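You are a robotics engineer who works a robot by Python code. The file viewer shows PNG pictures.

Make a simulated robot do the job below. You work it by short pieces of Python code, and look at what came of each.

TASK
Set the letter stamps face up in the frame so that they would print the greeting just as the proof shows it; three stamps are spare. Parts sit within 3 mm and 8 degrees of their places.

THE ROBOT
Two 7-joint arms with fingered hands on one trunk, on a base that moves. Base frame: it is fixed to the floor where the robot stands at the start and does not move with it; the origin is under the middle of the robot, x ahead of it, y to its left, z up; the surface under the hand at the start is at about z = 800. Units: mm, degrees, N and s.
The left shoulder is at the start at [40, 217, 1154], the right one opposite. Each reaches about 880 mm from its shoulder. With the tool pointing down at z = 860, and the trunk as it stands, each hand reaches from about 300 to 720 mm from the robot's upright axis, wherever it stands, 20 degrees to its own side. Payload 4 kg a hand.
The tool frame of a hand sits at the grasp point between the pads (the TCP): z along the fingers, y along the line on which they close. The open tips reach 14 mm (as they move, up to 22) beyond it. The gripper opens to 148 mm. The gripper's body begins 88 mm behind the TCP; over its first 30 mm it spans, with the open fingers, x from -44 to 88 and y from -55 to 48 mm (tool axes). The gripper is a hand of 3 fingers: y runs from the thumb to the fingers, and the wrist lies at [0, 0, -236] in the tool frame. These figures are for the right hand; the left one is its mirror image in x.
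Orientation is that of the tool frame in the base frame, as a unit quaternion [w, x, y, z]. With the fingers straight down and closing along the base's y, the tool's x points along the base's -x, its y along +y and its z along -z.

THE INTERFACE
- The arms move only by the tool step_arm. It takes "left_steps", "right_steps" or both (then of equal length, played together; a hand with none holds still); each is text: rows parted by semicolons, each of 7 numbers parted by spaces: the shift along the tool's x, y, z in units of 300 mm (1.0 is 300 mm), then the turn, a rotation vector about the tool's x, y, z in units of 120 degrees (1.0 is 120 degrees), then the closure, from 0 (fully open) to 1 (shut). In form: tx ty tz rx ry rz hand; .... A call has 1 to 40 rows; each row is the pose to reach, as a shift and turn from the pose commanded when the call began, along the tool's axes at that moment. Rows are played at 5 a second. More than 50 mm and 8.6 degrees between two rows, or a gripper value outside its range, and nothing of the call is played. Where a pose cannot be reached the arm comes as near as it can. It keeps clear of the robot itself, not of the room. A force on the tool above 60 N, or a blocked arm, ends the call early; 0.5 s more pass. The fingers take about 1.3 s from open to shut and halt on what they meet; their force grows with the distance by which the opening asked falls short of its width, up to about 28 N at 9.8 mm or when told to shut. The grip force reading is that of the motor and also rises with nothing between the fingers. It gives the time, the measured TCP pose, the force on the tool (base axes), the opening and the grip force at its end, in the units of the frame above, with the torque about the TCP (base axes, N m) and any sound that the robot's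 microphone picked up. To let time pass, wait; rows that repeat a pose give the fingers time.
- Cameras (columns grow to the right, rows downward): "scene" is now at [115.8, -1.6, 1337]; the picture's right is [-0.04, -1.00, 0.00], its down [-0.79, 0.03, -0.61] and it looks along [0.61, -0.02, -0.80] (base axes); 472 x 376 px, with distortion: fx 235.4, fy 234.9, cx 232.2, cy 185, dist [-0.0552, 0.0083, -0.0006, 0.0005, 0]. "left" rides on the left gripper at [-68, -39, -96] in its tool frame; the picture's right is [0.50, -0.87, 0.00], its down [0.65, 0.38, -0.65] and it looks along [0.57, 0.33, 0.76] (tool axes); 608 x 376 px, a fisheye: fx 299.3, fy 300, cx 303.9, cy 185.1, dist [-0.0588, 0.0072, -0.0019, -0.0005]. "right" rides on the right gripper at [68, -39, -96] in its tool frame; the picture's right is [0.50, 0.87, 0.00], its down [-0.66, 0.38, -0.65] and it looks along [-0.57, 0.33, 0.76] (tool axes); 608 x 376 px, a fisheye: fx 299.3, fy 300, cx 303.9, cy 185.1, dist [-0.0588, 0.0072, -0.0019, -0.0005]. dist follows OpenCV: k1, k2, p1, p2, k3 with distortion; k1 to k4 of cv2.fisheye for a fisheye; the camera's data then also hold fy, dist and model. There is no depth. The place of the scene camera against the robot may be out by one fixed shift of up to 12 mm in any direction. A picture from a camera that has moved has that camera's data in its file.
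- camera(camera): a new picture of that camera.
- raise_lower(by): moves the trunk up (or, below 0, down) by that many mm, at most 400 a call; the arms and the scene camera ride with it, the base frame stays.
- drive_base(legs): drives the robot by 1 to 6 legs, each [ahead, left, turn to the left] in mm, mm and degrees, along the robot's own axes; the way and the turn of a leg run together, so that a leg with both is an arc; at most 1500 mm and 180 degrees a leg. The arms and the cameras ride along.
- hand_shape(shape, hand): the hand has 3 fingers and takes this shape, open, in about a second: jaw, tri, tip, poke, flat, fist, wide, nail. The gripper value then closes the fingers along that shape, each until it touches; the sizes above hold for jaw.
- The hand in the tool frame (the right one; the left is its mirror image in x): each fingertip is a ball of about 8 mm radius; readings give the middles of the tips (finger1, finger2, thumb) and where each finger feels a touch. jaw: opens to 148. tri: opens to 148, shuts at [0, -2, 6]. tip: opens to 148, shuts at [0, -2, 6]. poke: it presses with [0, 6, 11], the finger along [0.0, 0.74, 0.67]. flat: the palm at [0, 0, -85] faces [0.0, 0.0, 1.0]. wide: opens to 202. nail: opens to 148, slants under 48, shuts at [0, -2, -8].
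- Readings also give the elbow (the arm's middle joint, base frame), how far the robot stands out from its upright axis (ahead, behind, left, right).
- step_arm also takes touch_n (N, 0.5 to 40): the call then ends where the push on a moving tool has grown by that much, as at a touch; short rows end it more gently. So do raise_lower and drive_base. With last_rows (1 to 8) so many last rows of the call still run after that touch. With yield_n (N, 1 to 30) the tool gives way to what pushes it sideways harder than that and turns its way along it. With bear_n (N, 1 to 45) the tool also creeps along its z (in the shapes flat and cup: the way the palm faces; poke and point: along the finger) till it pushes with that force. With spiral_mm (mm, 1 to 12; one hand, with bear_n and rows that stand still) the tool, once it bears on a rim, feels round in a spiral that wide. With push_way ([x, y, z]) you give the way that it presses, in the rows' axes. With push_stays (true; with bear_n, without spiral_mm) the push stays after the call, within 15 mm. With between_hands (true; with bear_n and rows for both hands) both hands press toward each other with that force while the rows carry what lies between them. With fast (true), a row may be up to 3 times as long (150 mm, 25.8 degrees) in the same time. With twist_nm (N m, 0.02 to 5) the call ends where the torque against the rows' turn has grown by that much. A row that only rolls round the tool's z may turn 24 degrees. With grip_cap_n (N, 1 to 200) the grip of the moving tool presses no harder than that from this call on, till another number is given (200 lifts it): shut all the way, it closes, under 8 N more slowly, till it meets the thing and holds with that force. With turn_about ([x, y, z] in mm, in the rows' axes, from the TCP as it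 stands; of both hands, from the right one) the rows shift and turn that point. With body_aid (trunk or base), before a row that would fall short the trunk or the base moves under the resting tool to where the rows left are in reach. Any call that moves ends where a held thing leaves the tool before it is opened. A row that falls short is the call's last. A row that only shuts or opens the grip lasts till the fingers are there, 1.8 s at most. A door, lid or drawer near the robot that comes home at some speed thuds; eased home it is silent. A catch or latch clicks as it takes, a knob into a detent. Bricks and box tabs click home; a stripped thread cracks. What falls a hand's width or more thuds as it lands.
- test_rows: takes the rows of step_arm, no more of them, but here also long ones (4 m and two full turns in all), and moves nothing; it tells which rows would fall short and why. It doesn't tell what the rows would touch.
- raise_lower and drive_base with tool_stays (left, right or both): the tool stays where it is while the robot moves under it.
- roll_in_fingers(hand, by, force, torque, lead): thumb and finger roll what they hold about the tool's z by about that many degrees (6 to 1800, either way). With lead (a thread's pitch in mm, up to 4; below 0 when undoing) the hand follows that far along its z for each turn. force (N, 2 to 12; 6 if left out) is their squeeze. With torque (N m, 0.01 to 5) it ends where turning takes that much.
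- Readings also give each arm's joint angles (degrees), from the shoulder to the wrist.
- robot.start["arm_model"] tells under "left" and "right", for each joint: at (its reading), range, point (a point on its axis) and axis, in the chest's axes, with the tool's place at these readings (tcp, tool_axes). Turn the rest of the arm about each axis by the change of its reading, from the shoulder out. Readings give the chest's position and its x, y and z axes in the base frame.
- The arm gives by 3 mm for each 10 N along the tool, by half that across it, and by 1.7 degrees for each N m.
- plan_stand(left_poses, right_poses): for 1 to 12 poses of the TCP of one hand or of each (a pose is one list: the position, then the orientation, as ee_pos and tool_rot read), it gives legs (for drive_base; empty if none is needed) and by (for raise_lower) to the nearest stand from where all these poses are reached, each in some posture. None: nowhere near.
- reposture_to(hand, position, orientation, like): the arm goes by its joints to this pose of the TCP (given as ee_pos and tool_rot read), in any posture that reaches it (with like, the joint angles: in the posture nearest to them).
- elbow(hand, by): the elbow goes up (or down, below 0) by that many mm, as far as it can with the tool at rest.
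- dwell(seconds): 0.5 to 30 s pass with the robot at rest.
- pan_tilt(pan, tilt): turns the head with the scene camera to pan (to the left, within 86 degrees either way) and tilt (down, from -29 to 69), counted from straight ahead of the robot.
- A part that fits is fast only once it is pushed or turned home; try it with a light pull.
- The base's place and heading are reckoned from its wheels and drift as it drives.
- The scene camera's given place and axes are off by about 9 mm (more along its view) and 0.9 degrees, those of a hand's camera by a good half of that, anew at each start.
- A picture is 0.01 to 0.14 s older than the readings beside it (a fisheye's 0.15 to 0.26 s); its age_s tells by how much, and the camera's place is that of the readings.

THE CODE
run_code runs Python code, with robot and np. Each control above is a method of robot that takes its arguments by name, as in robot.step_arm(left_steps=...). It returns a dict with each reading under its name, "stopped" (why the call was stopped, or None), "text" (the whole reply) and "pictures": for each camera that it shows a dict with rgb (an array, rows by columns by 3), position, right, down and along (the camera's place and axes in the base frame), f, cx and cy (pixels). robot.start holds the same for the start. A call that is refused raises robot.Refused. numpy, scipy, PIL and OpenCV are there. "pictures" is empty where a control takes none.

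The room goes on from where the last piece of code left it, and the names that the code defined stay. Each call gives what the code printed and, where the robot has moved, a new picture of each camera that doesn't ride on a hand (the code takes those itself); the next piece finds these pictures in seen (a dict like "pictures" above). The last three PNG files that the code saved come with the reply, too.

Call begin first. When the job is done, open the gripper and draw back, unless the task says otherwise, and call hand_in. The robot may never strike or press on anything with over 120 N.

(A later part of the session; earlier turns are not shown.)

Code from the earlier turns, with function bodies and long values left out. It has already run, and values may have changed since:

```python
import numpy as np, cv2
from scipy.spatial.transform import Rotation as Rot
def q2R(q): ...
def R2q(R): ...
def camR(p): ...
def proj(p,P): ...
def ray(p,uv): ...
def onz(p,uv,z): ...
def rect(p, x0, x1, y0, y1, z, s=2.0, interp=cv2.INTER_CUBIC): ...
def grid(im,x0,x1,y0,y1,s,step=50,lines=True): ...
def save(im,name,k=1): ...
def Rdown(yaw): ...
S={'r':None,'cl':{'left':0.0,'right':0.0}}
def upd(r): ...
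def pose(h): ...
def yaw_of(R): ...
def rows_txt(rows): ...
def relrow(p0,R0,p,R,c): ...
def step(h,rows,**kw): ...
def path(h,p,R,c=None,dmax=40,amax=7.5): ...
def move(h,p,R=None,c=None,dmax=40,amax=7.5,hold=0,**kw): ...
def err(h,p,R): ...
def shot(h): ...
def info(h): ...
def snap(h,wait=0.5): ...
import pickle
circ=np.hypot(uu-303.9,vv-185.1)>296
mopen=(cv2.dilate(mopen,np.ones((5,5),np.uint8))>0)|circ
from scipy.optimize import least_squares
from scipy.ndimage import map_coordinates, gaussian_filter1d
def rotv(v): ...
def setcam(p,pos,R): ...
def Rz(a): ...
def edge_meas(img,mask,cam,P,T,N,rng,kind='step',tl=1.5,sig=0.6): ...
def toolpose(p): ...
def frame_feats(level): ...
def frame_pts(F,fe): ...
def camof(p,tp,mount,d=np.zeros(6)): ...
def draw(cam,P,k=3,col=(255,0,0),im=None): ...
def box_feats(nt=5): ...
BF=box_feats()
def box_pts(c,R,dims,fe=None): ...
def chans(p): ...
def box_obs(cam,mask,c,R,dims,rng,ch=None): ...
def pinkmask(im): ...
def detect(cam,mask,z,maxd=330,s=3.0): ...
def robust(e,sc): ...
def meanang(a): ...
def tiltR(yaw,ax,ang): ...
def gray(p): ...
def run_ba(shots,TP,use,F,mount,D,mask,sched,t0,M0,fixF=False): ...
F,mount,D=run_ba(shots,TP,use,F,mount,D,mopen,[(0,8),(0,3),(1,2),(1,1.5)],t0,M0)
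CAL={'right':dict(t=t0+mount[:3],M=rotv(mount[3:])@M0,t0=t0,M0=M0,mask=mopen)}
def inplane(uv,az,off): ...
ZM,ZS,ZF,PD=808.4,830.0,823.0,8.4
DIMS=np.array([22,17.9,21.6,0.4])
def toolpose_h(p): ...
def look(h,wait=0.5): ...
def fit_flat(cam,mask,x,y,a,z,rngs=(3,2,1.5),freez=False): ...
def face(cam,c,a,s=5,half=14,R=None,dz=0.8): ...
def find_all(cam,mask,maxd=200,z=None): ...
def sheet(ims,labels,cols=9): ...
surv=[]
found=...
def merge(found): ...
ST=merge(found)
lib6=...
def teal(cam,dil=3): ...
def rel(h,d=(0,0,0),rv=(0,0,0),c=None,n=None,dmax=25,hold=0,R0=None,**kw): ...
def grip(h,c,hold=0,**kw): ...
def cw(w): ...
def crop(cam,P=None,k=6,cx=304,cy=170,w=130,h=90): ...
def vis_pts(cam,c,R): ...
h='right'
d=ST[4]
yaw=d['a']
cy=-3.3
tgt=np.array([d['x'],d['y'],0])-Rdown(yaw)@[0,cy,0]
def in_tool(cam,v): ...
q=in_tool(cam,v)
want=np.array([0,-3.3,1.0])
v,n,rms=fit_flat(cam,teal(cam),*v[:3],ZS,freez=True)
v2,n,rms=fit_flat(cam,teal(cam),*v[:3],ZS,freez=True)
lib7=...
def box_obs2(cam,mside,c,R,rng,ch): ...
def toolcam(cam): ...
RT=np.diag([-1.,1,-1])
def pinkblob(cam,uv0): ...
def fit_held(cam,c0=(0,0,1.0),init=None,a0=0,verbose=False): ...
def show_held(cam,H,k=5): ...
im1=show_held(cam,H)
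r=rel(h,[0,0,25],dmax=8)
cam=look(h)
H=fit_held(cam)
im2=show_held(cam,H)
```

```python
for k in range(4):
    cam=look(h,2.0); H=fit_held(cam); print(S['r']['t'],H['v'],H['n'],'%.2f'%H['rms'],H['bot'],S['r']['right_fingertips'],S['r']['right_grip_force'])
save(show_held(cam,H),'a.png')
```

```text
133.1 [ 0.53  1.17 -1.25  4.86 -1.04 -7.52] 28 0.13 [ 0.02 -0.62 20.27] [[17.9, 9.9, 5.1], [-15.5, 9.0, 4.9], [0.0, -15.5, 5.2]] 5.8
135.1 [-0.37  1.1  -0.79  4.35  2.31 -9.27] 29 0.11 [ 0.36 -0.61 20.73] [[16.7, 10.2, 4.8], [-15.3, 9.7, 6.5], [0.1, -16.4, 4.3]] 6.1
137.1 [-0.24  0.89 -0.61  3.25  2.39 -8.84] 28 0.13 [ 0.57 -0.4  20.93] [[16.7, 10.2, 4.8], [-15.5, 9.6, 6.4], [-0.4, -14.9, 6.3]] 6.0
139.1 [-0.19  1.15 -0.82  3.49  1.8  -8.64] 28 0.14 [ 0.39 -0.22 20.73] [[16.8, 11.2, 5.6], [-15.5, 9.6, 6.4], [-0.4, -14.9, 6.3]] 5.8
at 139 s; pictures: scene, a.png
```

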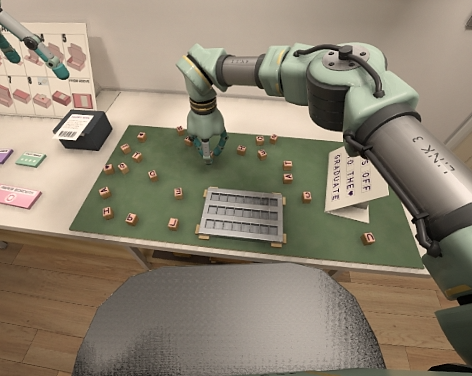

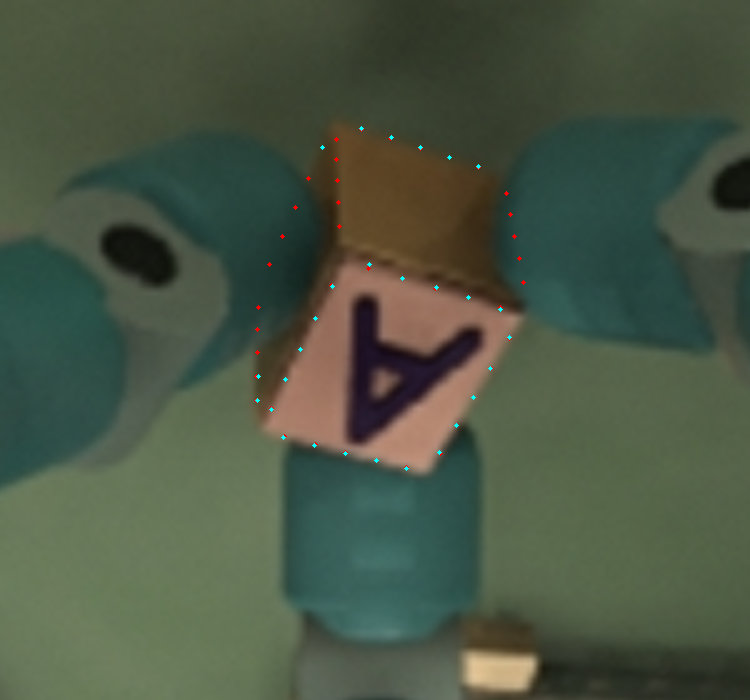

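```python
lib8=r'''
def tipsr(h):
    T=np.array(S['r'][h+'_fingertips']); return np.hypot(T[:,0],T[:,1])
def setdown(h,H,cam,wopen=40):
    Rw=cam['tR']@H['R']; z=Rw[:,2]; ax=np.cross(z,[0,0,1]); rv=np.degrees(ax)
    bot=cam['tp']+rotv(rv)@cam['tR']@H['bot']
    rel(h,[0,0,ZM+5-bot[2]],rv,dmax=8)
    rel(h,[0,0,-7],dmax=0.7,touch_n=1.5)
    R0=pose(h)[1]
    step(h,[[0,0,0,0,0,0,cw(w)] for w in (26,30,35,wopen)])
    rel(h,[0,0,24],rv=-rv,dmax=8)
def locate(h,cam,guess,z=None,tol=15):
    z=z or ZS
    ds=detect(cam,circ,z+0.5,maxd=160)
    ds=[d for d in ds if np.hypot(d[0]-guess[0],d[1]-guess[1])<tol]
    if not ds: return None
    d=min(ds,key=lambda d:np.hypot(d[0]-guess[0],d[1]-guess[1])); a=(d[2]-guess[2]+90)%180-90+guess[2]
    v,n,rms=fit_flat(cam,teal(cam),d[0],d[1],a,z,freez=True)
    return v if (n>=15 and rms<0.5) else None
def in_tool(cam,v): return cam['tR'].T@(np.r_[v[:2],v[3]]-cam['tp'])
def tilt_fix(cam,yaw): return Rot.from_matrix(Rdown(yaw)@cam['tR'].T).as_rotvec(degrees=True)
def descend(h,cam,v,want,w,off=0):
    Rg=Rdown(v[2]+off); tgt=np.r_[v[:2],v[3]]-Rg@np.array(want,float); d=tgt-cam['tp']
    rel(h,[d[0],d[1],0],tilt_fix(cam,v[2]+off),c=cw(w)); rel(h,[0,0,d[2]],dmax=10)
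'''
open('lib8.py','w').write(lib8); exec(lib8)
setdown(h,H,cam); cam=look(h); v=locate(h,cam,v); print(v,in_tool(cam,v))
descend(h,cam,v,[0,-2.0,1.0],40)
cam=look(h); v=locate(h,cam,v); print(v,in_tool(cam,v),v[2]-yaw_of(cam['tR']))
ims=[]
for w in (32,28,24.5,21,18):
    r=grip(h,cw(w),hold=1,grip_cap_n=200); cam=look(h); H=fit_held(cam); print(w,r['right_gripper_width'],r['right_grip_force'],tipsr(h),r.get('right_touch'),H['v'],H['n']); ims.append(show_held(cam,H,3))
    if r['right_grip_force']>4: break
save(np.hstack(ims),'a.png')
```

```text
STOPPED: stopped in row 10 (right hand): the force on the tool changed by as much as was asked; the commanded pose now lies on the row's line, as far along as the tool got
[589.06  42.12 177.07 830.76] [ 5.48 -1.88 21.49]
[588.59  41.98 177.87 830.33] [-0.61 -3.13  1.82] 0.6020915533136133
32 27.2 1.4 [21.18 22.31 23.1 ] None [  5.66  -2.69   1.17  -2.04   0.91 -32.79] 28
28 28.5 0.0 [21.18 22.31 21.91] None [  6.    -2.89   0.63   0.14   0.2  -32.83] 32
24.5 24.4 3.1 [18.32 17.24 18.3 ] [[11.3, 3.9, 5.7], None, [2.9, -12.2, 5.4]] [  4.1   -2.33   1.68  -0.15   0.79 -30.15] 27
21 21.6 2.8 [17.39 15.76 18.3 ] [[11.2, 3.6, 4.9], None, [3.3, -12.1, 5.3]] [  4.72  -2.3    0.68   1.93  -0.33 -29.98] 25
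18 21.1 6.2 [17.31 12.7  17.32] [[10.5, 3.9, 5.7], [-5.1, 2.7, 3.6], [2.9, -12.1, 5.8]] [  4.84  -2.73   0.95   0.99  -2.51 -30.15] 27
at 159 s; pictures: scene
```

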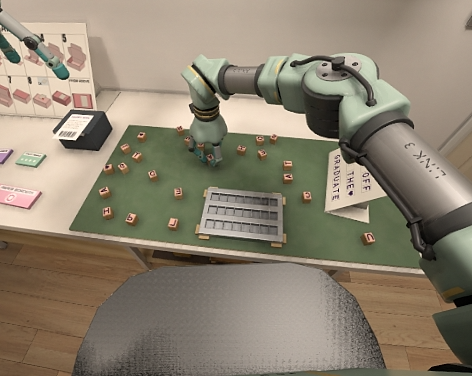

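View /workdir/runs/start0/a.png

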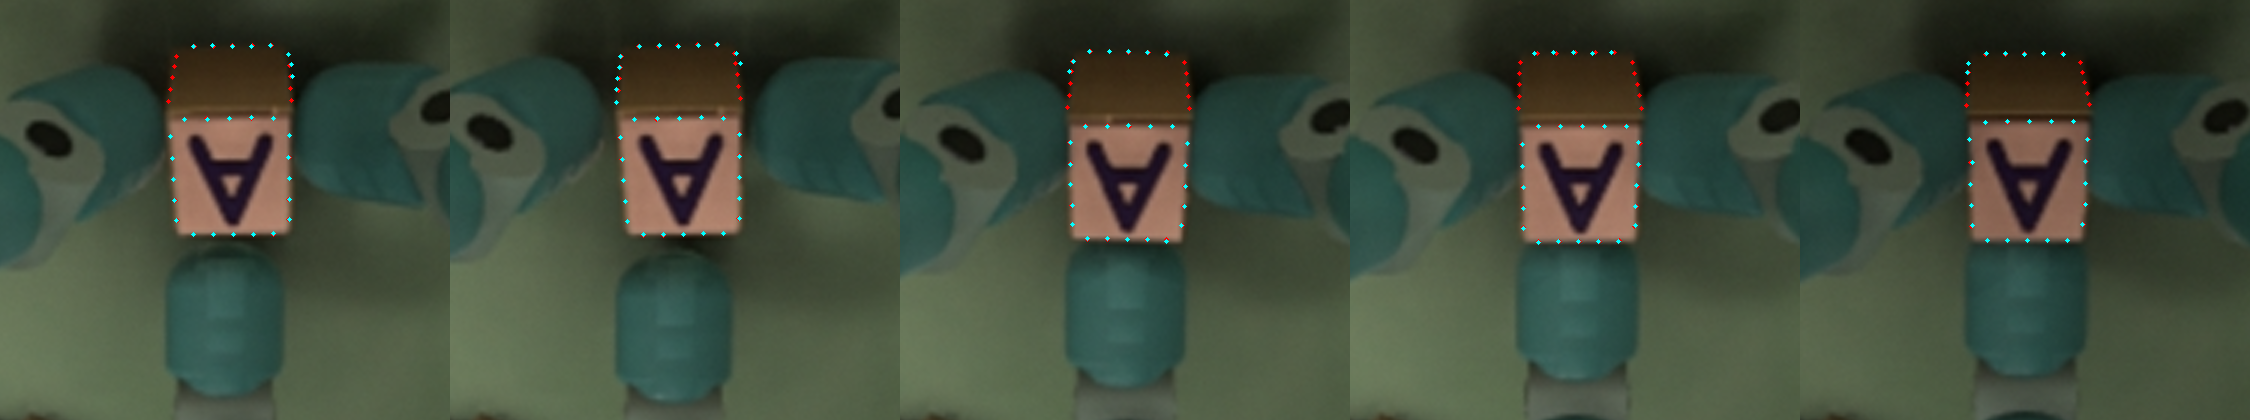

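```python
r=grip(h,cw(40),grip_cap_n=3); cam=look(h); H=fit_held(cam,a0=-30); print(r['right_gripper_width'],tipsr(h),H['v'],H['n'])
rel(h,[0,0,24],c=cw(52),dmax=8); cam=look(h); v=locate(h,cam,[590,42,207]); print(v,in_tool(cam,v))
descend(h,cam,v,[0,7.0,1.0],46)
cam=look(h); v=locate(h,cam,v); print(v,in_tool(cam,v),v[2]-yaw_of(cam['tR']))
ims=[]
def rep(tag,cam,**kw):
    r=S['r']; H=fit_held(cam,**kw); print(tag,r['t'],'w',r[h+'_gripper_width'],'f',r[h+'_grip_force'],tipsr(h),r.get(h+'_touch'),H['v'],H['n'],'%.2f'%H['rms']); ims.append(show_held(cam,H,3)); return H
r=grip(h,1.0,hold=2,grip_cap_n=3); cam=look(h); H=rep('shut',cam)
cam=look(h,2); H=rep('wait',cam)
rel(h,[0,0,20],dmax=8); cam=look(h); H=rep('lift',cam)
cam=look(h,3); H=rep('wait',cam)
save(np.hstack(ims),'b.png')
```

```text
39.6 [27.37 27.97 28.8 ] [  4.64  -2.67   1.57  -0.6    0.59 -31.12] 34
[593.59  40.93 206.93 829.53] [ 5.04 -1.83 25.36]
[594.28  41.06 207.72 829.82] [-0.34  6.89  1.56] 360.893697195443
shut 167.8 w 11.9 f 2.7 [20.04 19.08  6.71] [[11.1, 9.1, 6.4], [-10.5, 9.3, 5.9], [-0.1, 0.5, 5.3]] [-0.08 10.43  1.64  4.02 -0.03 -0.94] 23 0.09
wait 169.8 w 9.7 f 3.0 [20.04 19.08  6.41] [[10.8, 9.0, 6.4], [-10.4, 8.5, 5.9], [0.6, 0.2, 6.2]] [ 0.43  9.59  1.05  2.4   0.02 -1.94] 24 0.18
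lift 171.5 w 9.1 f 3.1 [20.04 19.51  6.41] [[11.2, 9.6, 6.1], [-11.3, 8.3, 6.2], [0.1, -0.3, 6.2]] [-0.06  9.78  1.59  1.56  0.96 -0.99] 24 0.06
wait 174.5 w 9.4 f 3.3 [20.04 19.15  6.41] [[10.9, 9.0, 5.7], [-10.9, 8.7, 5.3], [1.1, -0.1, 6.8]] [-0.12 10.08  1.84  1.91  1.49 -1.48] 23 0.09
at 174 s; pictures: scene, b.png
```

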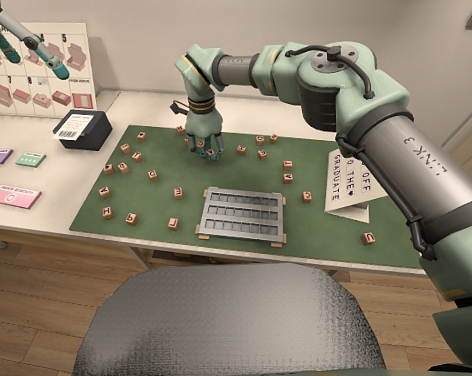

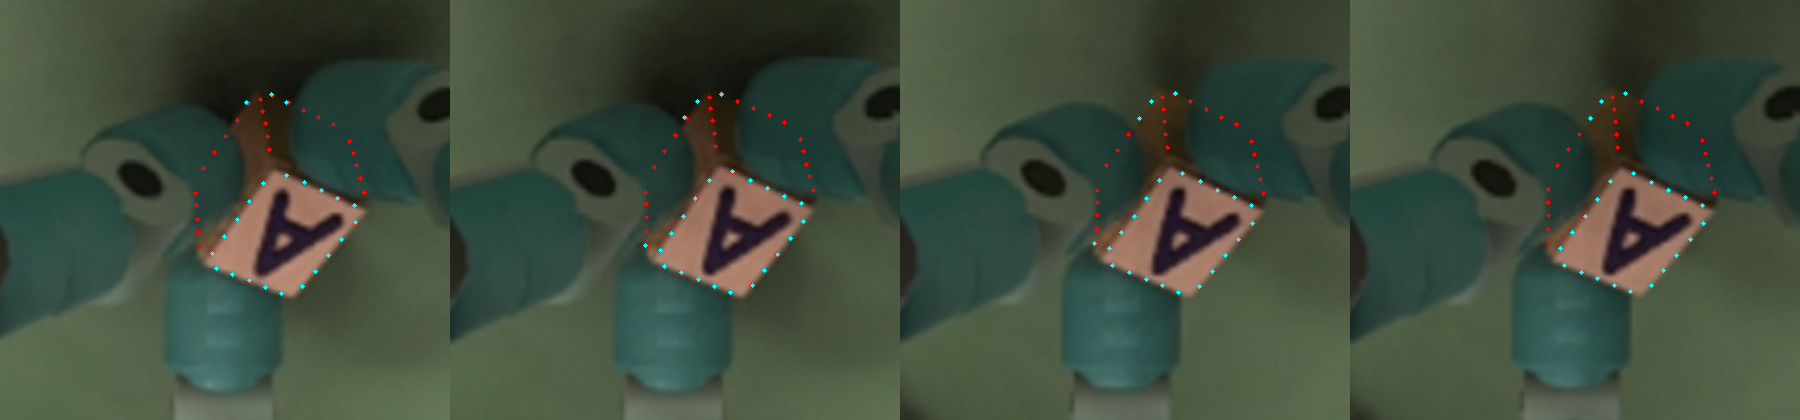

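```python
ims=[]
bot=cam['tp']+cam['tR']@H['bot']; rel(h,[0,0,ZM+1.5-bot[2]],dmax=6)
cam=look(h); H=rep('low',cam); print('bottom z',(cam['tp']+cam['tR']@H['bot']))
r=grip(h,cw(29)); cam=look(h,0); H=rep('open',cam); cam=look(h); H=rep('open',cam)
rel(h,[0,0,24],dmax=8); grip(h,cw(52)); cam=look(h); v=locate(h,cam,[593,43,207]); print(v)
e30=np.array([np.cos(np.radians(30)),-np.sin(np.radians(30)),0])
rel(h,[0,0,0],tilt_fix(cam,v[2]-120)); cam=look(h); v=locate(h,cam,v); print(v)
descend(h,cam,v,e30*9.8+[0,0,2.3],46,off=-120)
cam=look(h); v=locate(h,cam,v); print(v,in_tool(cam,v),v[2]-yaw_of(cam['tR']))
r=grip(h,1.0,hold=2,grip_cap_n=3); cam=look(h); H=rep('shut',cam,a0=-120,c0=(8.5,-5,2.3))
rel(h,[0,0,20],dmax=8); cam=look(h); H=rep('lift',cam,a0=-120,c0=(8.5,-5,2.3))
cam=look(h,3); H=rep('wait',cam,a0=-120,c0=(8.5,-5,2.3))
save(np.vstack([np.hstack(ims[:3]),np.hstack(ims[3:])]),'b.png',1.3)
```

```text
low 175.9 w 9.4 f 2.7 [20.04 19.15  6.41] [[10.9, 8.3, 6.7], [-11.7, 9.3, 6.2], [0.3, 0.3, 5.8]] [ 0.17  9.83  1.35  2.69  1.47 -1.81] 23 0.13
bottom z [595.73  38.57 810.21]
open 177.2 w 29.4 f 0.1 [22.94 22.39 21.2 ] None [ 0.3   9.5   4.13  0.89  0.26 -1.18] 33 0.07
open 177.7 w 29.3 f 0.1 [22.94 21.87 21.2 ] None [ 0.39  9.45  3.93  0.88  0.57 -0.93] 33 0.11
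[595.21  38.83 208.14 829.93]
[595.31  38.37 207.98 830.37]
[595.2   38.98 207.94 830.72] [ 8.99 -5.34  1.62] 120.3072122514904
shut 189.0 w 16.7 f 3.3 [21.16  6.14 16.4 ] [[15.3, 6.6, 5.4], [1.3, -0.8, 5.3], [3.1, -11.6, 5.6]] [  10.44   -3.51    1.05    4.59   -5.94 -120.47] 29 0.11
lift 190.7 w 15.6 f 2.8 [21.42  5.28 16.4 ] [[16.3, 5.7, 5.9], [1.0, -1.5, 5.6], [2.7, -11.8, 7.3]] [  10.92   -3.53    0.78    4.21   -3.12 -121.38] 33 0.28
wait 193.7 w 16.9 f 3.4 [21.42  5.96 16.4 ] [[15.4, 6.4, 6.3], [0.9, -1.1, 6.1], [3.4, -12.1, 6.2]] [  10.53   -3.11    0.8     5.94   -3.   -120.6 ] 33 0.17
at 194 s; pictures: scene, b.png
```

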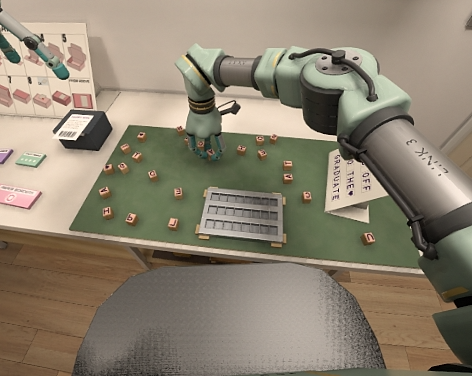

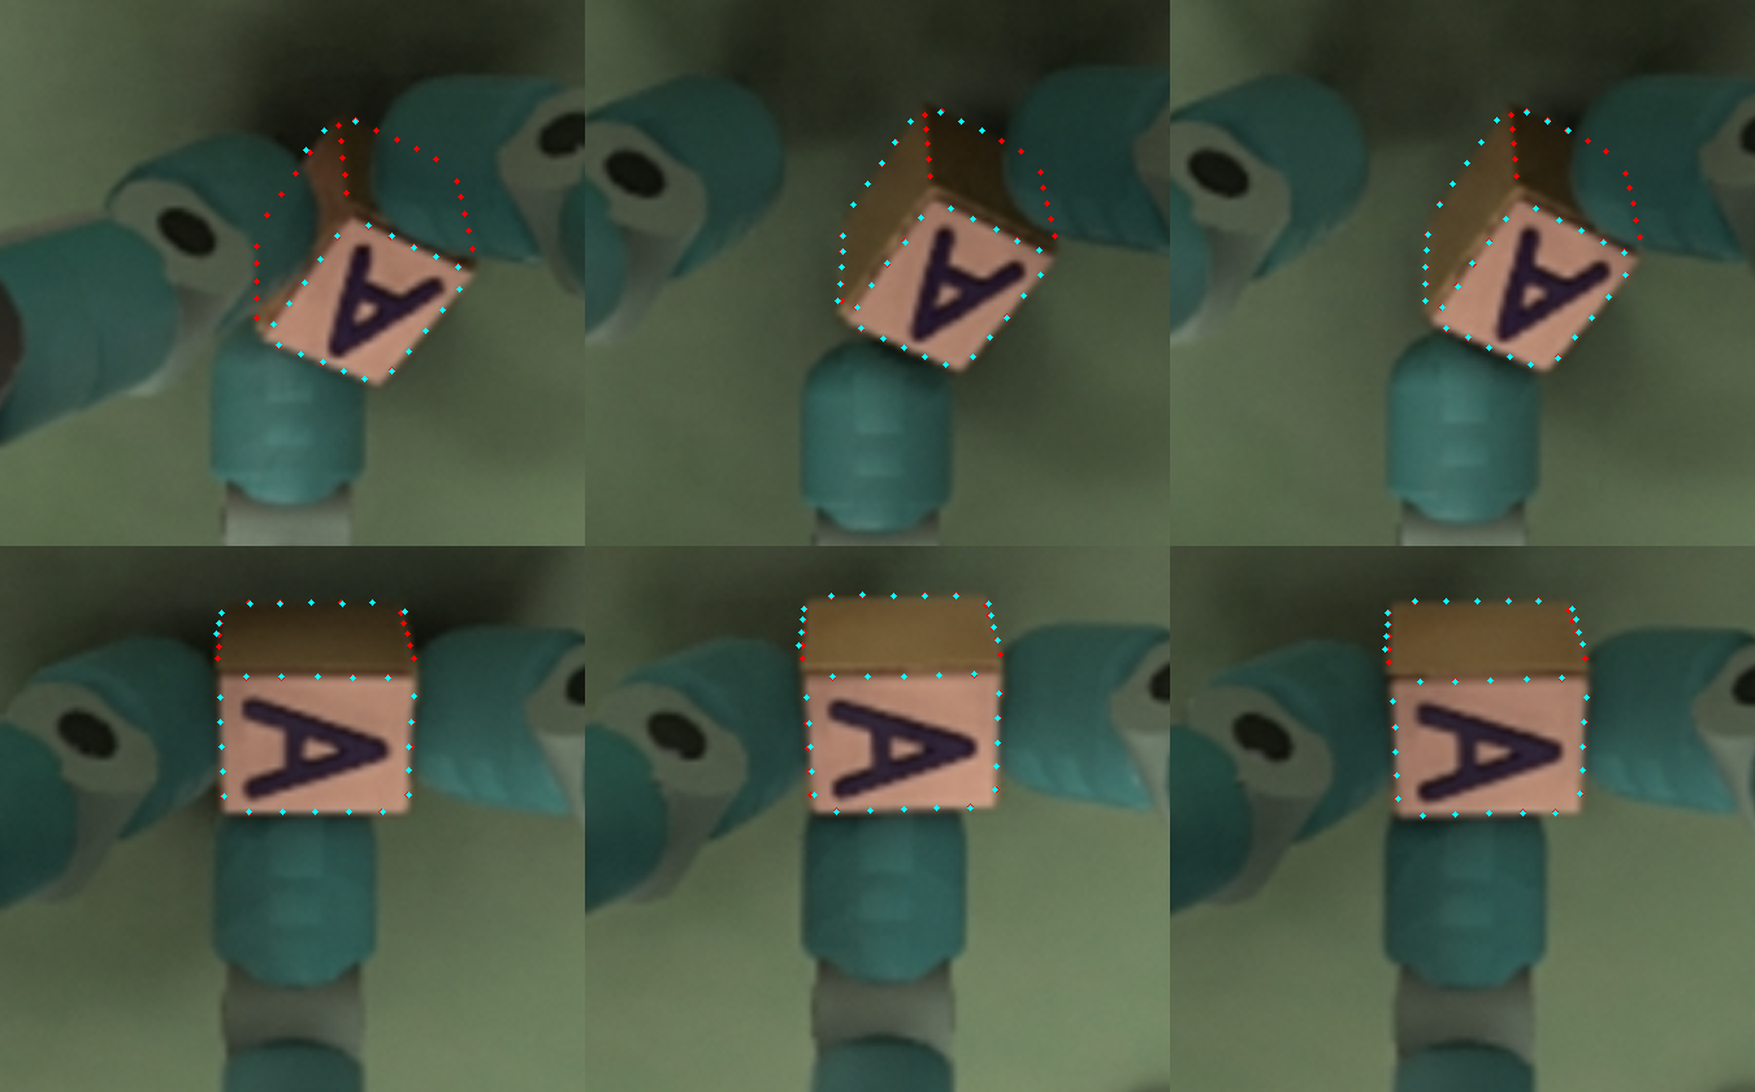

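```python
Rw=cam['tR']@H['R']; rv=np.degrees(np.cross(Rw[:,2],[0,0,1])); bot=cam['tp']+rotv(rv)@cam['tR']@H['bot']
rel(h,[0,0,ZM+1.2-bot[2]],rv,dmax=6); grip(h,cw(38)); rel(h,[0,0,30],dmax=8); cam=look(h); v=locate(h,cam,[595,39,207]); print(v)
move(h,[560,-20,960],60); move(h,[430,-300,1060],60,c=0); info(h)
h='left'; info(h)
def test(h,p,R):
    if np.isscalar(R): R=Rdown(R)
    return robot.test_rows(**{h+'_steps':rows_txt(path(h,p,R,None,dmax=100,amax=20))})
t=test('left',[430,-20,920],0); print(t['text']); print(t.keys())
r=move('left',[450,150,1000],0); print(r['text'])
```

```text
[593.95  36.89 208.14 830.01]
right t 202.1 pos [ 429.5 -302.2 1059.9] yaw 60.1 tilt [-0.1  -0.06] w 146.8 gf 0.0 F [-0.1, 0.6, 0.3] J [121.8, 56.5, -106.1, 111.3, -108.5, 115.0, 44.7]
left t 202.1 pos [ 513.1  351.8 1134. ] yaw -0.0 tilt [-0.11  0.  ] w 147.7 gf 0.0 F [-0.7, -0.4, 0.6] J [127.9, 47.2, -113.2, 80.5, -109.6, 124.0, -103.0]
every row is in reach
left fingertips at the last pose, as now bent (base frame): [[500.0, 22.0, 915.0], [358.0, 22.0, 915.0], [429.0, -101.0, 915.0]]
dict_keys(['stopped', 'text', 'every row is in reach', 'left fingertips at the last pose, as now bent (base frame)', 'pictures'])
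t: 204.7
left_ee_pos: [448.5, 151.3, 999.5]
left_tool_rot: [-0.001, 0.0, 1.0, 0.0]
left_contact_force: [0.0, -0.7, 0.6]
left_ft_torque: [0.01, -0.01, -0.02]
left_gripper_width: 147.7
left_grip_force: 0.1
left_shape: jaw
left_fingertips: [[-71.1, 40.3, 5.8], [71.3, 40.7, 5.8], [-0.2, -82.5, 6.3]]
left_joint angles: [107.0, 36.5, -97.6, 111.6, -110.0, 105.8, -49.6]
left_elbow: [339.3, 407.3, 1243.8]
right_ee_pos: [430.9, -301.7, 1059.7]
right_tool_rot: [0.0, -0.501, 0.866, 0.0]
right_contact_force: [0.3, -0.4, 0.5]
right_ft_torque: [0.03, 0.0, -0.02]
right_gripper_width: 146.8
right_grip_force: 0.1
right_shape: jaw
right_fingertips: [[71.5, 41.2, 5.8], [-71.5, 41.2, 6.3], [0.3, -81.9, 6.1]]
right_joint angles: [121.8, 56.3, -106.1, 111.2, -108.4, 115.0, 44.7]
right_elbow: [237.5, -503.8, 1268.3]
left joints allow a turn about the tool's z of: [120.0, -260.0]
trunk travel left (down, up): [-328.0, 178.0]
robot x, y, heading: [-1.2, 1.0, -0.1]
stands out: [544.0, 276.0, 475.0, 579.0]
chest position: [5.0, -0.4, 1156.7]
chest axes: [[1.0, 0.0, -0.0043], [0.0, 1.0, 0.0006], [0.0043, -0.0006, 1.0]]
head pan, tilt: [-2.0, 52.4]
at 205 s; pictures: scene
```

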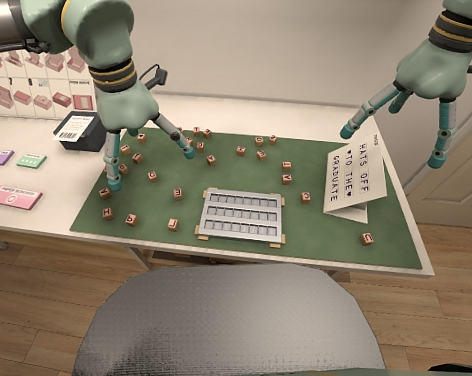

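```python
h='left'; lshots=[]
seq=[([430,-10,930],Rdown(0)),([430,-10,920],Rdown(-45)),([430,-10,920],Rdown(-90)),([430,-10,900],Rdown(-30)),([420,-20,880],Rdown(30)),([430,-10,920],Rdown(80)),([420,-10,900],Rdown(130)),([420,-20,875],Rdown(171)),([430,-10,920],Rdown(210)),
     ([430,0,930],tiltR(150,[1,0,0],-22)),([430,-10,930],tiltR(100,[0,1,0],-22)),([440,-10,930],tiltR(50,[0,1,0],22)),([420,-10,930],tiltR(0,[1,0,0],-25)),([420,-10,940],tiltR(-30,[1,0,0],18)),([420,-10,930],tiltR(-30,[0,1,0],-20)),([430,0,930],Rdown(0))]
for P,R in seq:
    t=test(h,P,R)
    if 'every row is in reach' not in t['text']: print('skip',P,t['text'][:200]); continue
    r=move(h,P,R); upd(robot.dwell(seconds=0.5)); lshots.append(shot(h)); print(*err(h,P,R),r['left_joint angles'])
med=np.median(np.array([p['rgb'] for p in lshots]),0).astype(np.uint8)
ml=mopen[:,::-1]; im=med.copy(); im[ml]=im[ml]//2+np.array([100,0,0],np.uint8)
save(im,'a.png',2)
```

```text
[ 0.   1.7 -0.7] [-0.11 -0.11 -0.11] [97.1, 12.6, -96.7, 104.2, -115.6, 100.3, -30.0]
[-0.5 -0.9 -1.5] [0.04 0.11 0.03] [99.8, 12.2, -101.9, 104.8, -111.4, 93.3, -72.3]
[ 0.3 -0.4  1.3] [-0.16  0.16  0.  ] [102.5, 11.4, -105.2, 104.7, -107.6, 89.2, -115.8]
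[0.  0.  0.1] [ 0.08 -0.14  0.27] [96.7, 12.2, -101.6, 104.4, -114.3, 93.6, -57.0]
[-0.6  0.7 -0.8] [ 0.38  0.34 -0.13] [88.2, 11.5, -95.3, 105.2, -125.6, 102.0, 2.4]
[-1.8  0.5 -0.1] [-0.19 -0.31 -0.1 ] [87.6, 12.9, -86.5, 104.3, -129.4, 114.5, 43.6]
[ 0.1  0.9 -0.9] [-0.15 -0.31  0.16] [80.1, 12.7, -81.2, 107.0, -140.1, 122.9, 90.3]
[ 1.9 -1.   1.4] [ 0.02  0.23 -0.17] [76.4, 11.4, -82.1, 105.5, -144.1, 121.8, 131.6]
[-1.3 -0.7 -0.6] [-0.17  0.19  0.23] [77.7, 11.5, -74.4, 104.6, -148.5, 133.7, 160.7]
[ 0.4 -0.7 -0.2] [ 0.12  0.09 -0.39] [71.4, 25.4, -67.1, 114.8, -131.9, 106.4, 110.9]
[0.  1.7 0.1] [ 0.36 -0.21  0.16] [93.9, 11.8, -95.8, 121.9, -146.2, 111.0, 84.5]
[ 0.1  0.  -0.2] [0.04 0.12 0.1 ] [93.8, 9.0, -97.3, 80.7, -100.9, 111.0, -5.9]
[-0.2 -0.1  1.3] [-0.51 -0.11  0.02] [85.1, 28.8, -87.2, 116.7, -115.6, 80.1, -25.4]
[1.4 0.2 0.5] [ 0.23  0.38 -0.15] [106.2, -0.6, -109.0, 96.7, -108.6, 106.0, -61.5]
[-0.2 -1.  -2.2] [ 0.1  -0.48  0.01] [104.1, 9.8, -106.7, 122.1, -132.4, 93.2, -33.3]
[-0.8  0.2  1. ] [-0.34  0.11  0.11] [97.7, 13.9, -99.1, 105.7, -114.6, 97.5, -28.9]
at 243 s; pictures: scene, a.png
```

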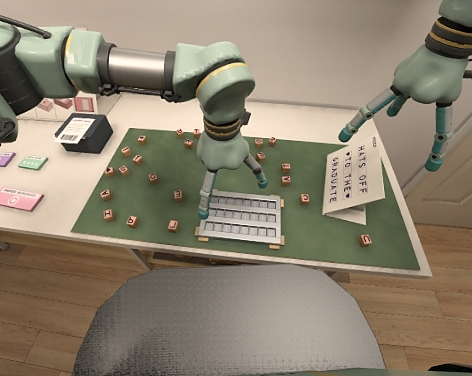

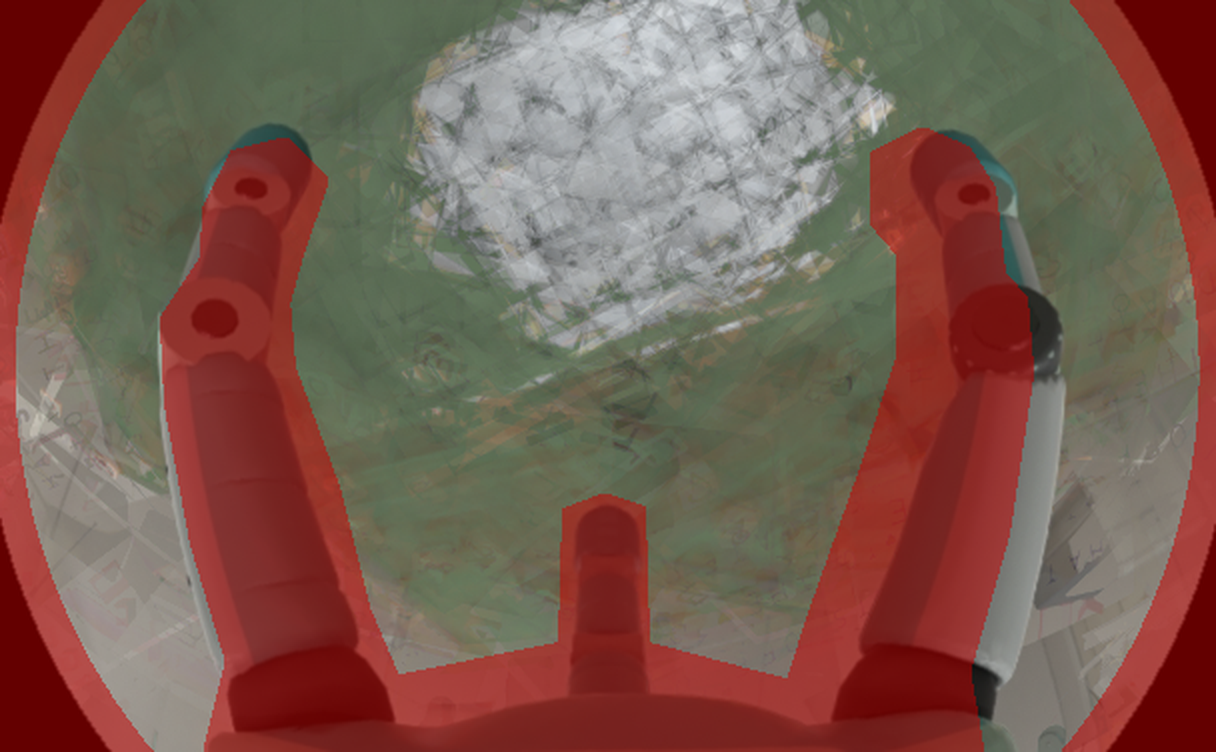

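```python
mL=np.zeros((376,608),np.uint8)
cv2.fillPoly(mL,[np.array([(135,58),(158,72),(158,98),(143,115),(139,180),(165,240),(182,312),(200,348),(282,345),(284,258),(303,248),(322,258),(326,345),(414,350),(428,315),(452,240),(475,185),(470,112),(452,90),(456,66),(478,61),(506,82),(514,110),(522,140),(536,160),(536,215),(522,290),(500,350),(500,376),(100,376),(108,335),(84,255),(75,180),(80,148),(92,135),(98,90),(114,66)])],1)
mL=(cv2.dilate(mL,np.ones((5,5),np.uint8))>0)|circ
M0L=Rot.from_matrix([p['tR'].T@camR(p) for p in lshots]).mean().as_matrix(); t0L=np.array([-68.,-39,-96])
CAL['left']=dict(t0=t0L,M0=M0L,mask=mL)
TPL=[toolpose_h(p) for p in lshots]; DL=np.zeros((len(lshots),6))
FL,mountL,DL=run_ba(lshots,TPL,list(range(len(lshots))),F.copy(),np.zeros(6),DL,mL,[(0,14),(0,7),(0,3),(1,2),(1,1.5)],t0L,M0L)
print(DL)
CAL['left'].update(t=t0L+mountL[:3],M=rotv(mountL[3:])@M0L)
i=7; R=rotv(DL[i,3:])@TPL[i][1]; c=setcam(lshots[i],TPL[i][0]+DL[i,:3]+R@CAL['left']['t'],R@CAL['left']['M'])
save(draw(c,frame_pts(FL,frame_feats(1))[0]),'a.png')
pickle.dump((CAL,F,FL),open('cal.pkl','wb'))
```

```text
0 [411.96 -38.97 826.66  -9.48 128.75 189.05  38.74  21.41  23.94  19.28] [ 1.68  1.19 -4.63 -0.07 -0.06  0.08] cost 154.8 787
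1 [412.31 -39.36 825.6   -9.21 128.34 190.09  38.74  21.41  23.94  19.28] [ 0.52  1.32 -3.94 -0.12  0.21 -0.24] cost 82.2 832
2 [412.17 -39.56 824.68  -9.23 129.3  191.69  38.74  21.41  23.94  19.28] [-0.01  0.87 -4.66 -0.15  0.21 -0.23] cost 74.4 842
3 [412.15 -39.61 824.33  -9.13 129.63 192.06  38.35  21.2   23.67  19.38] [-0.73  0.94 -4.5  -0.16  0.35 -0.37] cost 219.6 1842
4 [412.18 -39.58 824.42  -9.12 129.48 191.83  38.3   21.17  23.65  19.37] [-0.65  0.97 -4.38 -0.17  0.35 -0.38] cost 217.4 1854
sd [0.21 0.27 0.95 0.17 0.92 1.36 0.27 0.15 0.18 0.16 0.54 0.41 1.03 0.04 0.05 0.17]
[[ 0.34  0.5  -0.18  0.02  0.    0.  ]
 [ 0.29 -0.24 -0.13  0.    0.01 -0.01]
 [-0.33 -0.07 -0.16  0.01  0.01 -0.02]
 [-0.62 -0.19  0.33  0.01  0.03  0.06]
 [ 0.42 -0.2   0.88  0.01 -0.02  0.02]
 [-0.13 -0.26 -0.02  0.01  0.    0.01]
 [-0.58  0.57 -0.68  0.03 -0.04 -0.05]
 [ 1.11  0.6  -0.94  0.    0.01  0.03]
 [-0.37 -0.3   0.05 -0.05  0.04  0.03]
 [ 0.26 -0.72  0.33 -0.02 -0.04 -0.03]
 [-0.68  0.33 -0.05  0.02  0.01 -0.09]
 [-0.03 -0.51  0.35  0.02 -0.03 -0.  ]
 [-0.17  0.77  0.63  0.03  0.01 -0.03]
 [ 0.16  0.33 -0.04  0.03  0.01  0.08]
 [ 0.26 -0.24 -0.49 -0.01 -0.   -0.02]
 [ 0.08 -0.36  0.12  0.01  0.01  0.01]]
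at 243 s; pictures: a.png
```

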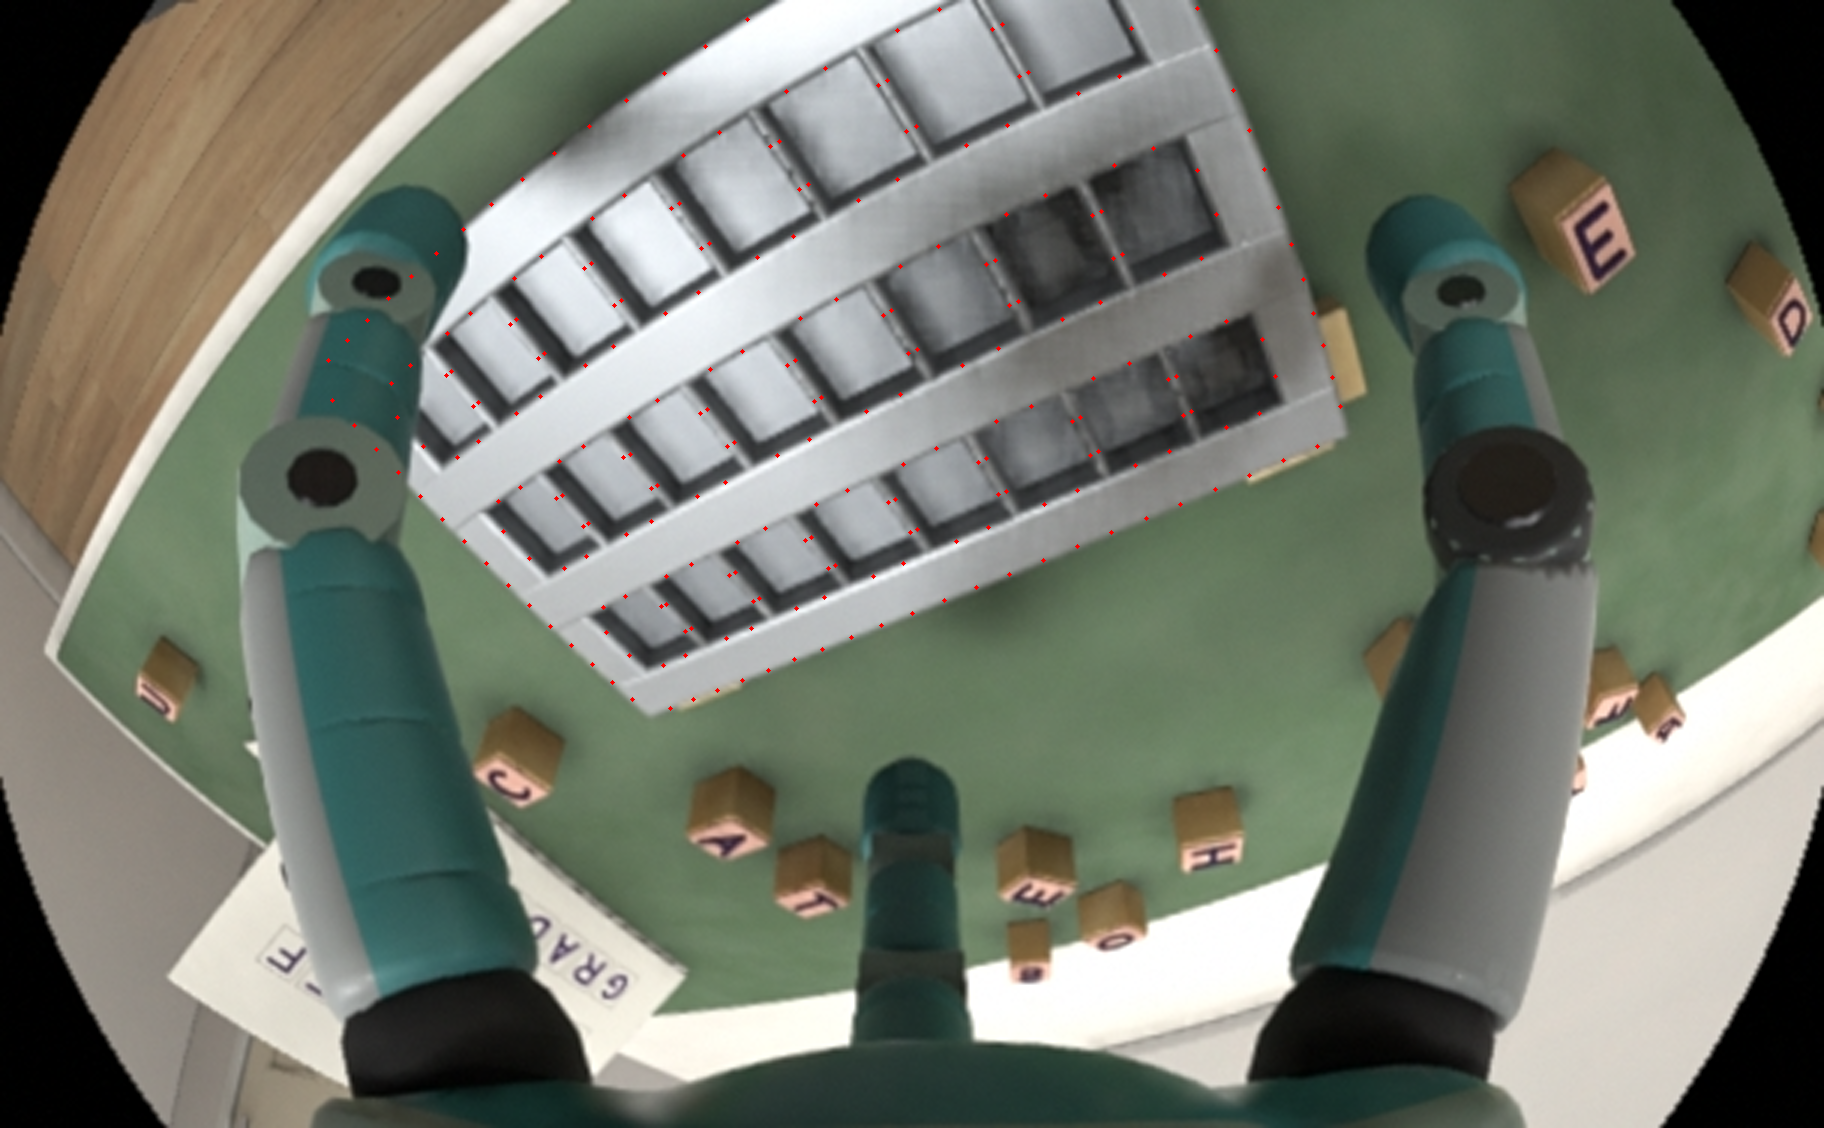

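```python
F2=F.copy(); F2[:4]=FL[:4]; F2[2]-=1.2
FL,mountL,DL=run_ba(lshots,TPL,list(range(len(lshots))),F2,mountL,DL,mL,[(0,4),(1,2),(1,1.5)],t0L,M0L,fixF=True)
CAL['left'].update(t=t0L+mountL[:3],M=rotv(mountL[3:])@M0L)
pickle.dump((CAL,F,FL),open('cal.pkl','wb'))
foundL=[]
for P,y in [([400,220,910],0),([450,280,910],-30),([540,250,910],0),([580,230,910],30),([590,150,910],30),([600,100,910],20),([600,60,910],50)]:
    t=test(h,P,y)
    if 'every row is in reach' not in t['text']: print('skip',P,t['text'][:200]); continue
    r=move(h,P,y,c=0); cam=look(h); surv.append(cam); print(P,y,err(h,P,y)[0])
    foundL+=find_all(cam,mL,maxd=230)
STL=merge(foundL)
save(sheet([d['face'] for d in STL],['%d: %.0f,%.0f\na=%.0f'%(k,d['x'],d['y'],d['a']) for k,d in enumerate(STL)]),'a.png',1.3)
```

```text
0 [412.03 -39.86 823.66  -9.18 130.97 193.72  38.74  21.41  23.94  19.28] [-0.89  0.41 -5.9  -0.15  0.23 -0.26] cost 70.7 834
1 [412.04 -39.92 823.58  -9.1  130.97 193.72  38.74  21.41  23.94  19.28] [-1.65  0.49 -5.49 -0.18  0.41 -0.39] cost 226.4 1843
2 [412.04 -39.92 823.57  -9.1  130.97 193.72  38.74  21.41  23.94  19.28] [-1.67  0.49 -5.47 -0.18  0.42 -0.4 ] cost 224.2 1857
sd [0.18 0.17 0.71 0.17 0.01 0.01 0.01 0.01 0.01 0.01 0.23 0.31 0.71 0.04 0.04 0.17]
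[400, 220, 910] 0 [ 0.3 -0.4  0.8]
[450, 280, 910] -30 [-0.6  0.4 -0.4]
[540, 250, 910] 0 [-1.  -1.2  0.1]
[580, 230, 910] 30 [2.3 1.1 0.6]
[590, 150, 910] 30 [ 0.2  0.3 -0.1]
[600, 100, 910] 20 [-0.8  0.4  0.1]
[600, 60, 910] 50 [-0.3 -0.8 -0.9]
at 257 s; pictures: scene, a.png
```

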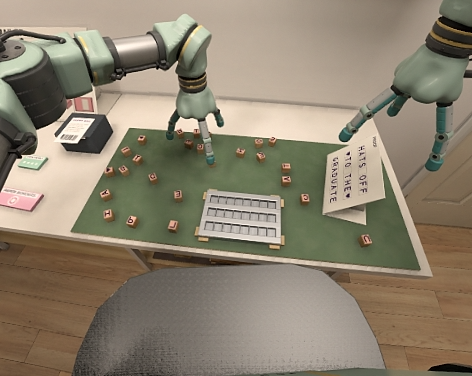

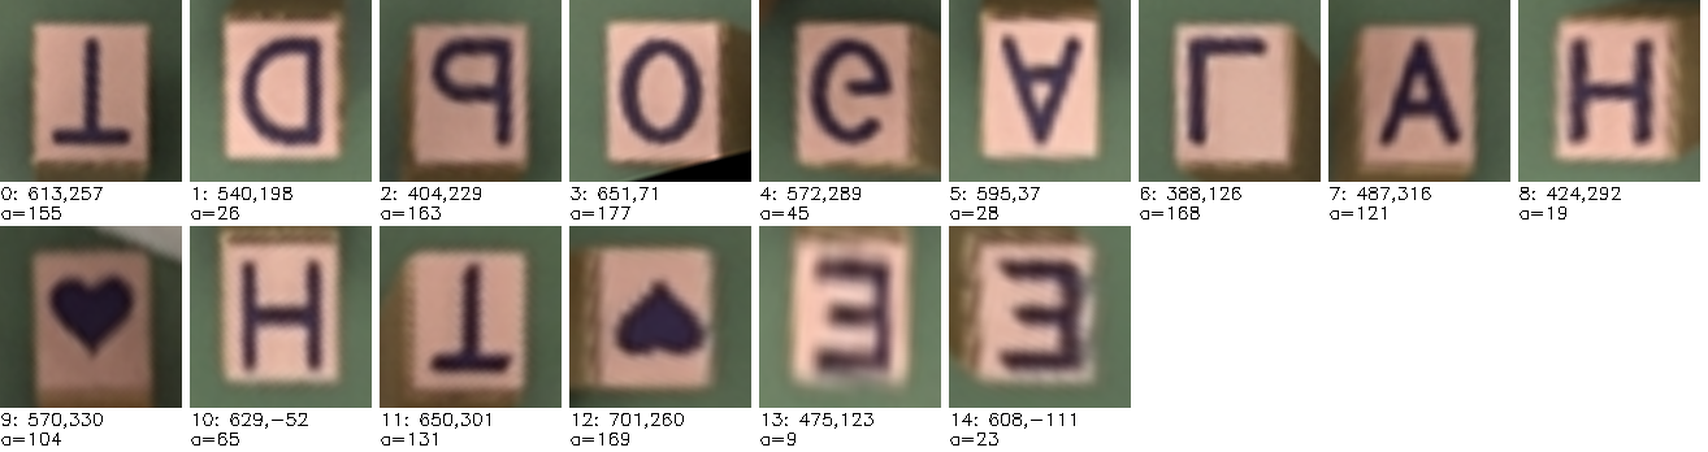

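```python
for P,R in [([670,110,930],tiltR(30,[0,1,0],-20)),([690,90,930],tiltR(-20,[0,1,0],-25))]:
    t=test(h,P,R)
    if 'every row is in reach' not in t['text']: print('skip',P,t['text'][:300]); continue
    r=move(h,P,R,c=0); cam=look(h); surv.append(cam); print(P,err(h,P,R)[0])
    foundL+=find_all(cam,mL,maxd=230)
ALL=merge(foundL+[d for d in found if np.hypot(d['x']-586,d['y']-46)>5])
save(sheet([d['face'] for d in ALL],['%d: %.0f,%.0f\na=%.0f'%(k,d['x'],d['y'],d['a']) for k,d in enumerate(ALL)]),'a.png',1.3)
move(h,[520,200,960],0)
for hh,P in [('left',(651,71)),('left',(672,105)),('left',(713,51)),('left',(725,132)),('left',(701,260)),('left',(650,301)),('right',(676,-156)),('right',(669,-112)),('right',(340,-335)),('left',(360,-110)),('right',(380,40))]:
    r=robot.plan_stand(**{hh+'_poses':[[P[0],P[1],z]+R2q(Rdown(y)) for z in (832,870) for y in (0,)]})
    print(hh,P,r['text'][:200].replace('\n',' | '))
```

```text
[670, 110, 930] [ 1.5  0.3 -0.4]
[690, 90, 930] [-0.2 -1.2  1. ]
left (651, 71) legs: [[75.0, 0.0, 0.0], [0.0, 0.0, -15.0]] | by: 0.0
left (672, 105) legs: [[75.0, 0.0, 0.0], [0.0, 0.0, -15.0]] | by: 0.0
left (713, 51) legs: [[150.0, 0.0, 0.0], [0.0, 0.0, -15.0]] | by: -200.0
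left (725, 132) legs: [[150.0, 0.0, 0.0], [0.0, 0.0, -15.0]] | by: -200.0
left (701, 260) legs: [[75.0, 75.0, 0.0], [0.0, 0.0, -30.0]] | by: 0.0
left (650, 301) legs: [[75.0, 0.0, 0.0], [0.0, 0.0, -15.0]] | by: 0.0
right (676, -156) legs: [[150.0, 0.0, 0.0]] | by: -200.0
right (669, -112) legs: [[150.0, 0.0, 0.0]] | by: -200.0
right (340, -335) legs: [] | by: 0.0
left (360, -110) legs: [] | by: 0.0
right (380, 40) legs: [] | by: 0.0
at 263 s; pictures: scene, a.png
```

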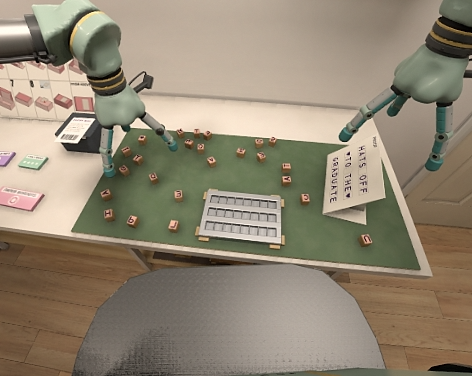

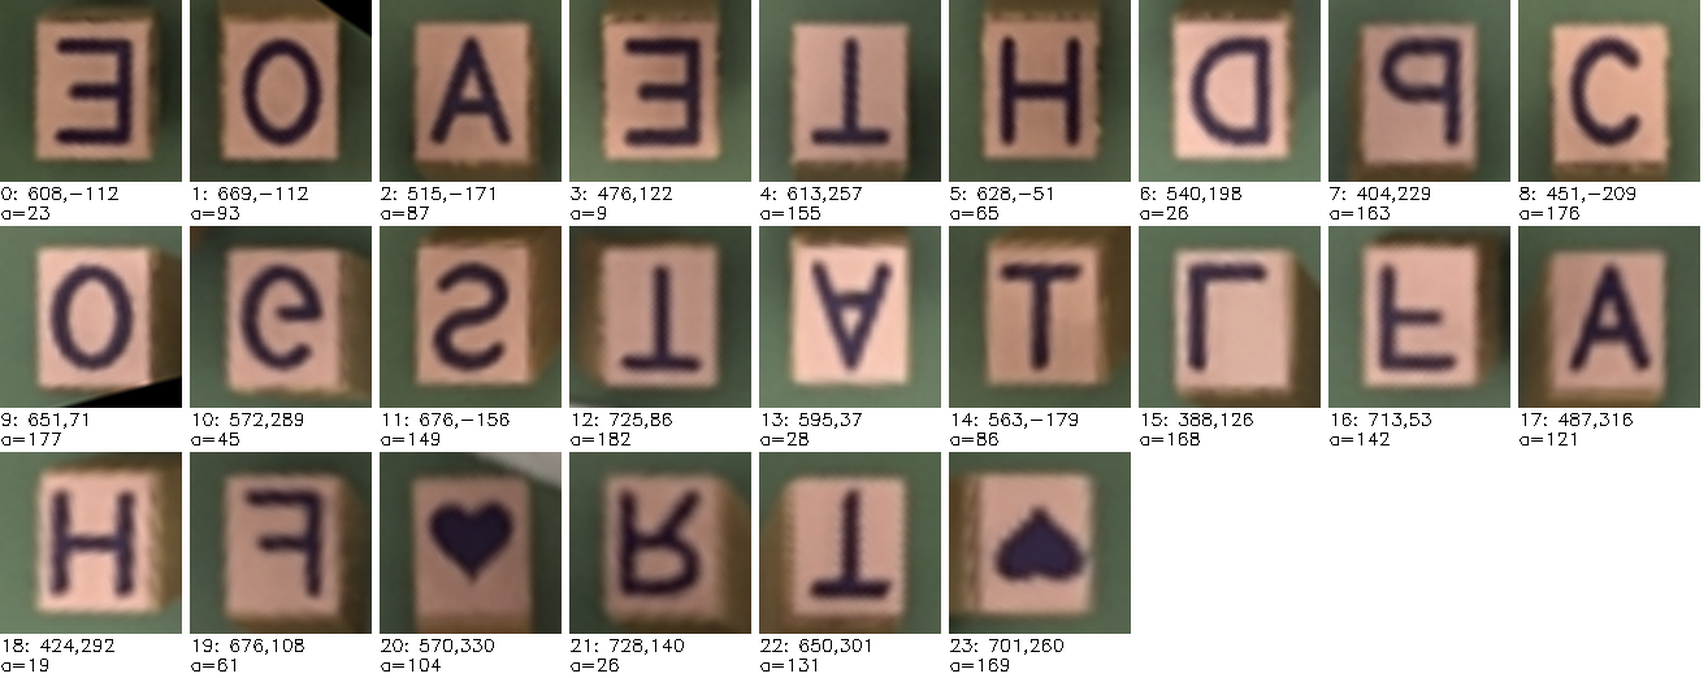

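```python
P=[260,420,900]; R=tiltR(-60,[1,0,0],-30)
print(test(h,[380,400,960],-60)['text'][:200])
move(h,[380,400,960],-60)
t=test(h,P,R); print(t['text'][:300])
if 'every row is in reach' in t['text']:
    move(h,P,R); cam=look(h)
    pts=[[x,0,z] for x in (0,100,150,200,250,300) for z in range(100,1200,50)]
    im=draw(cam,np.array(pts,float))
    for x in (0,100,150,200,250,300):
        u=proj(cam,np.array([x,0,800.]))*3; cv2.putText(im,str(x),(int(u[0]),int(u[1])),0,0.7,(255,255,0),2)
    save(im,'a.png')
```

```text
every row is in reach
left fingertips at the last pose, as now bent (base frame): [[452.0, 360.0, 954.0], [381.0, 483.0, 954.0], [310.0, 360.0, 954.0]]
every row is in reach
left fingertips at the last pose, as now bent (base frame): [[331.0, 381.0, 916.0], [260.0, 488.0, 854.0], [189.0, 381.0, 915.0]]
at 268 s; pictures: scene, a.png
```

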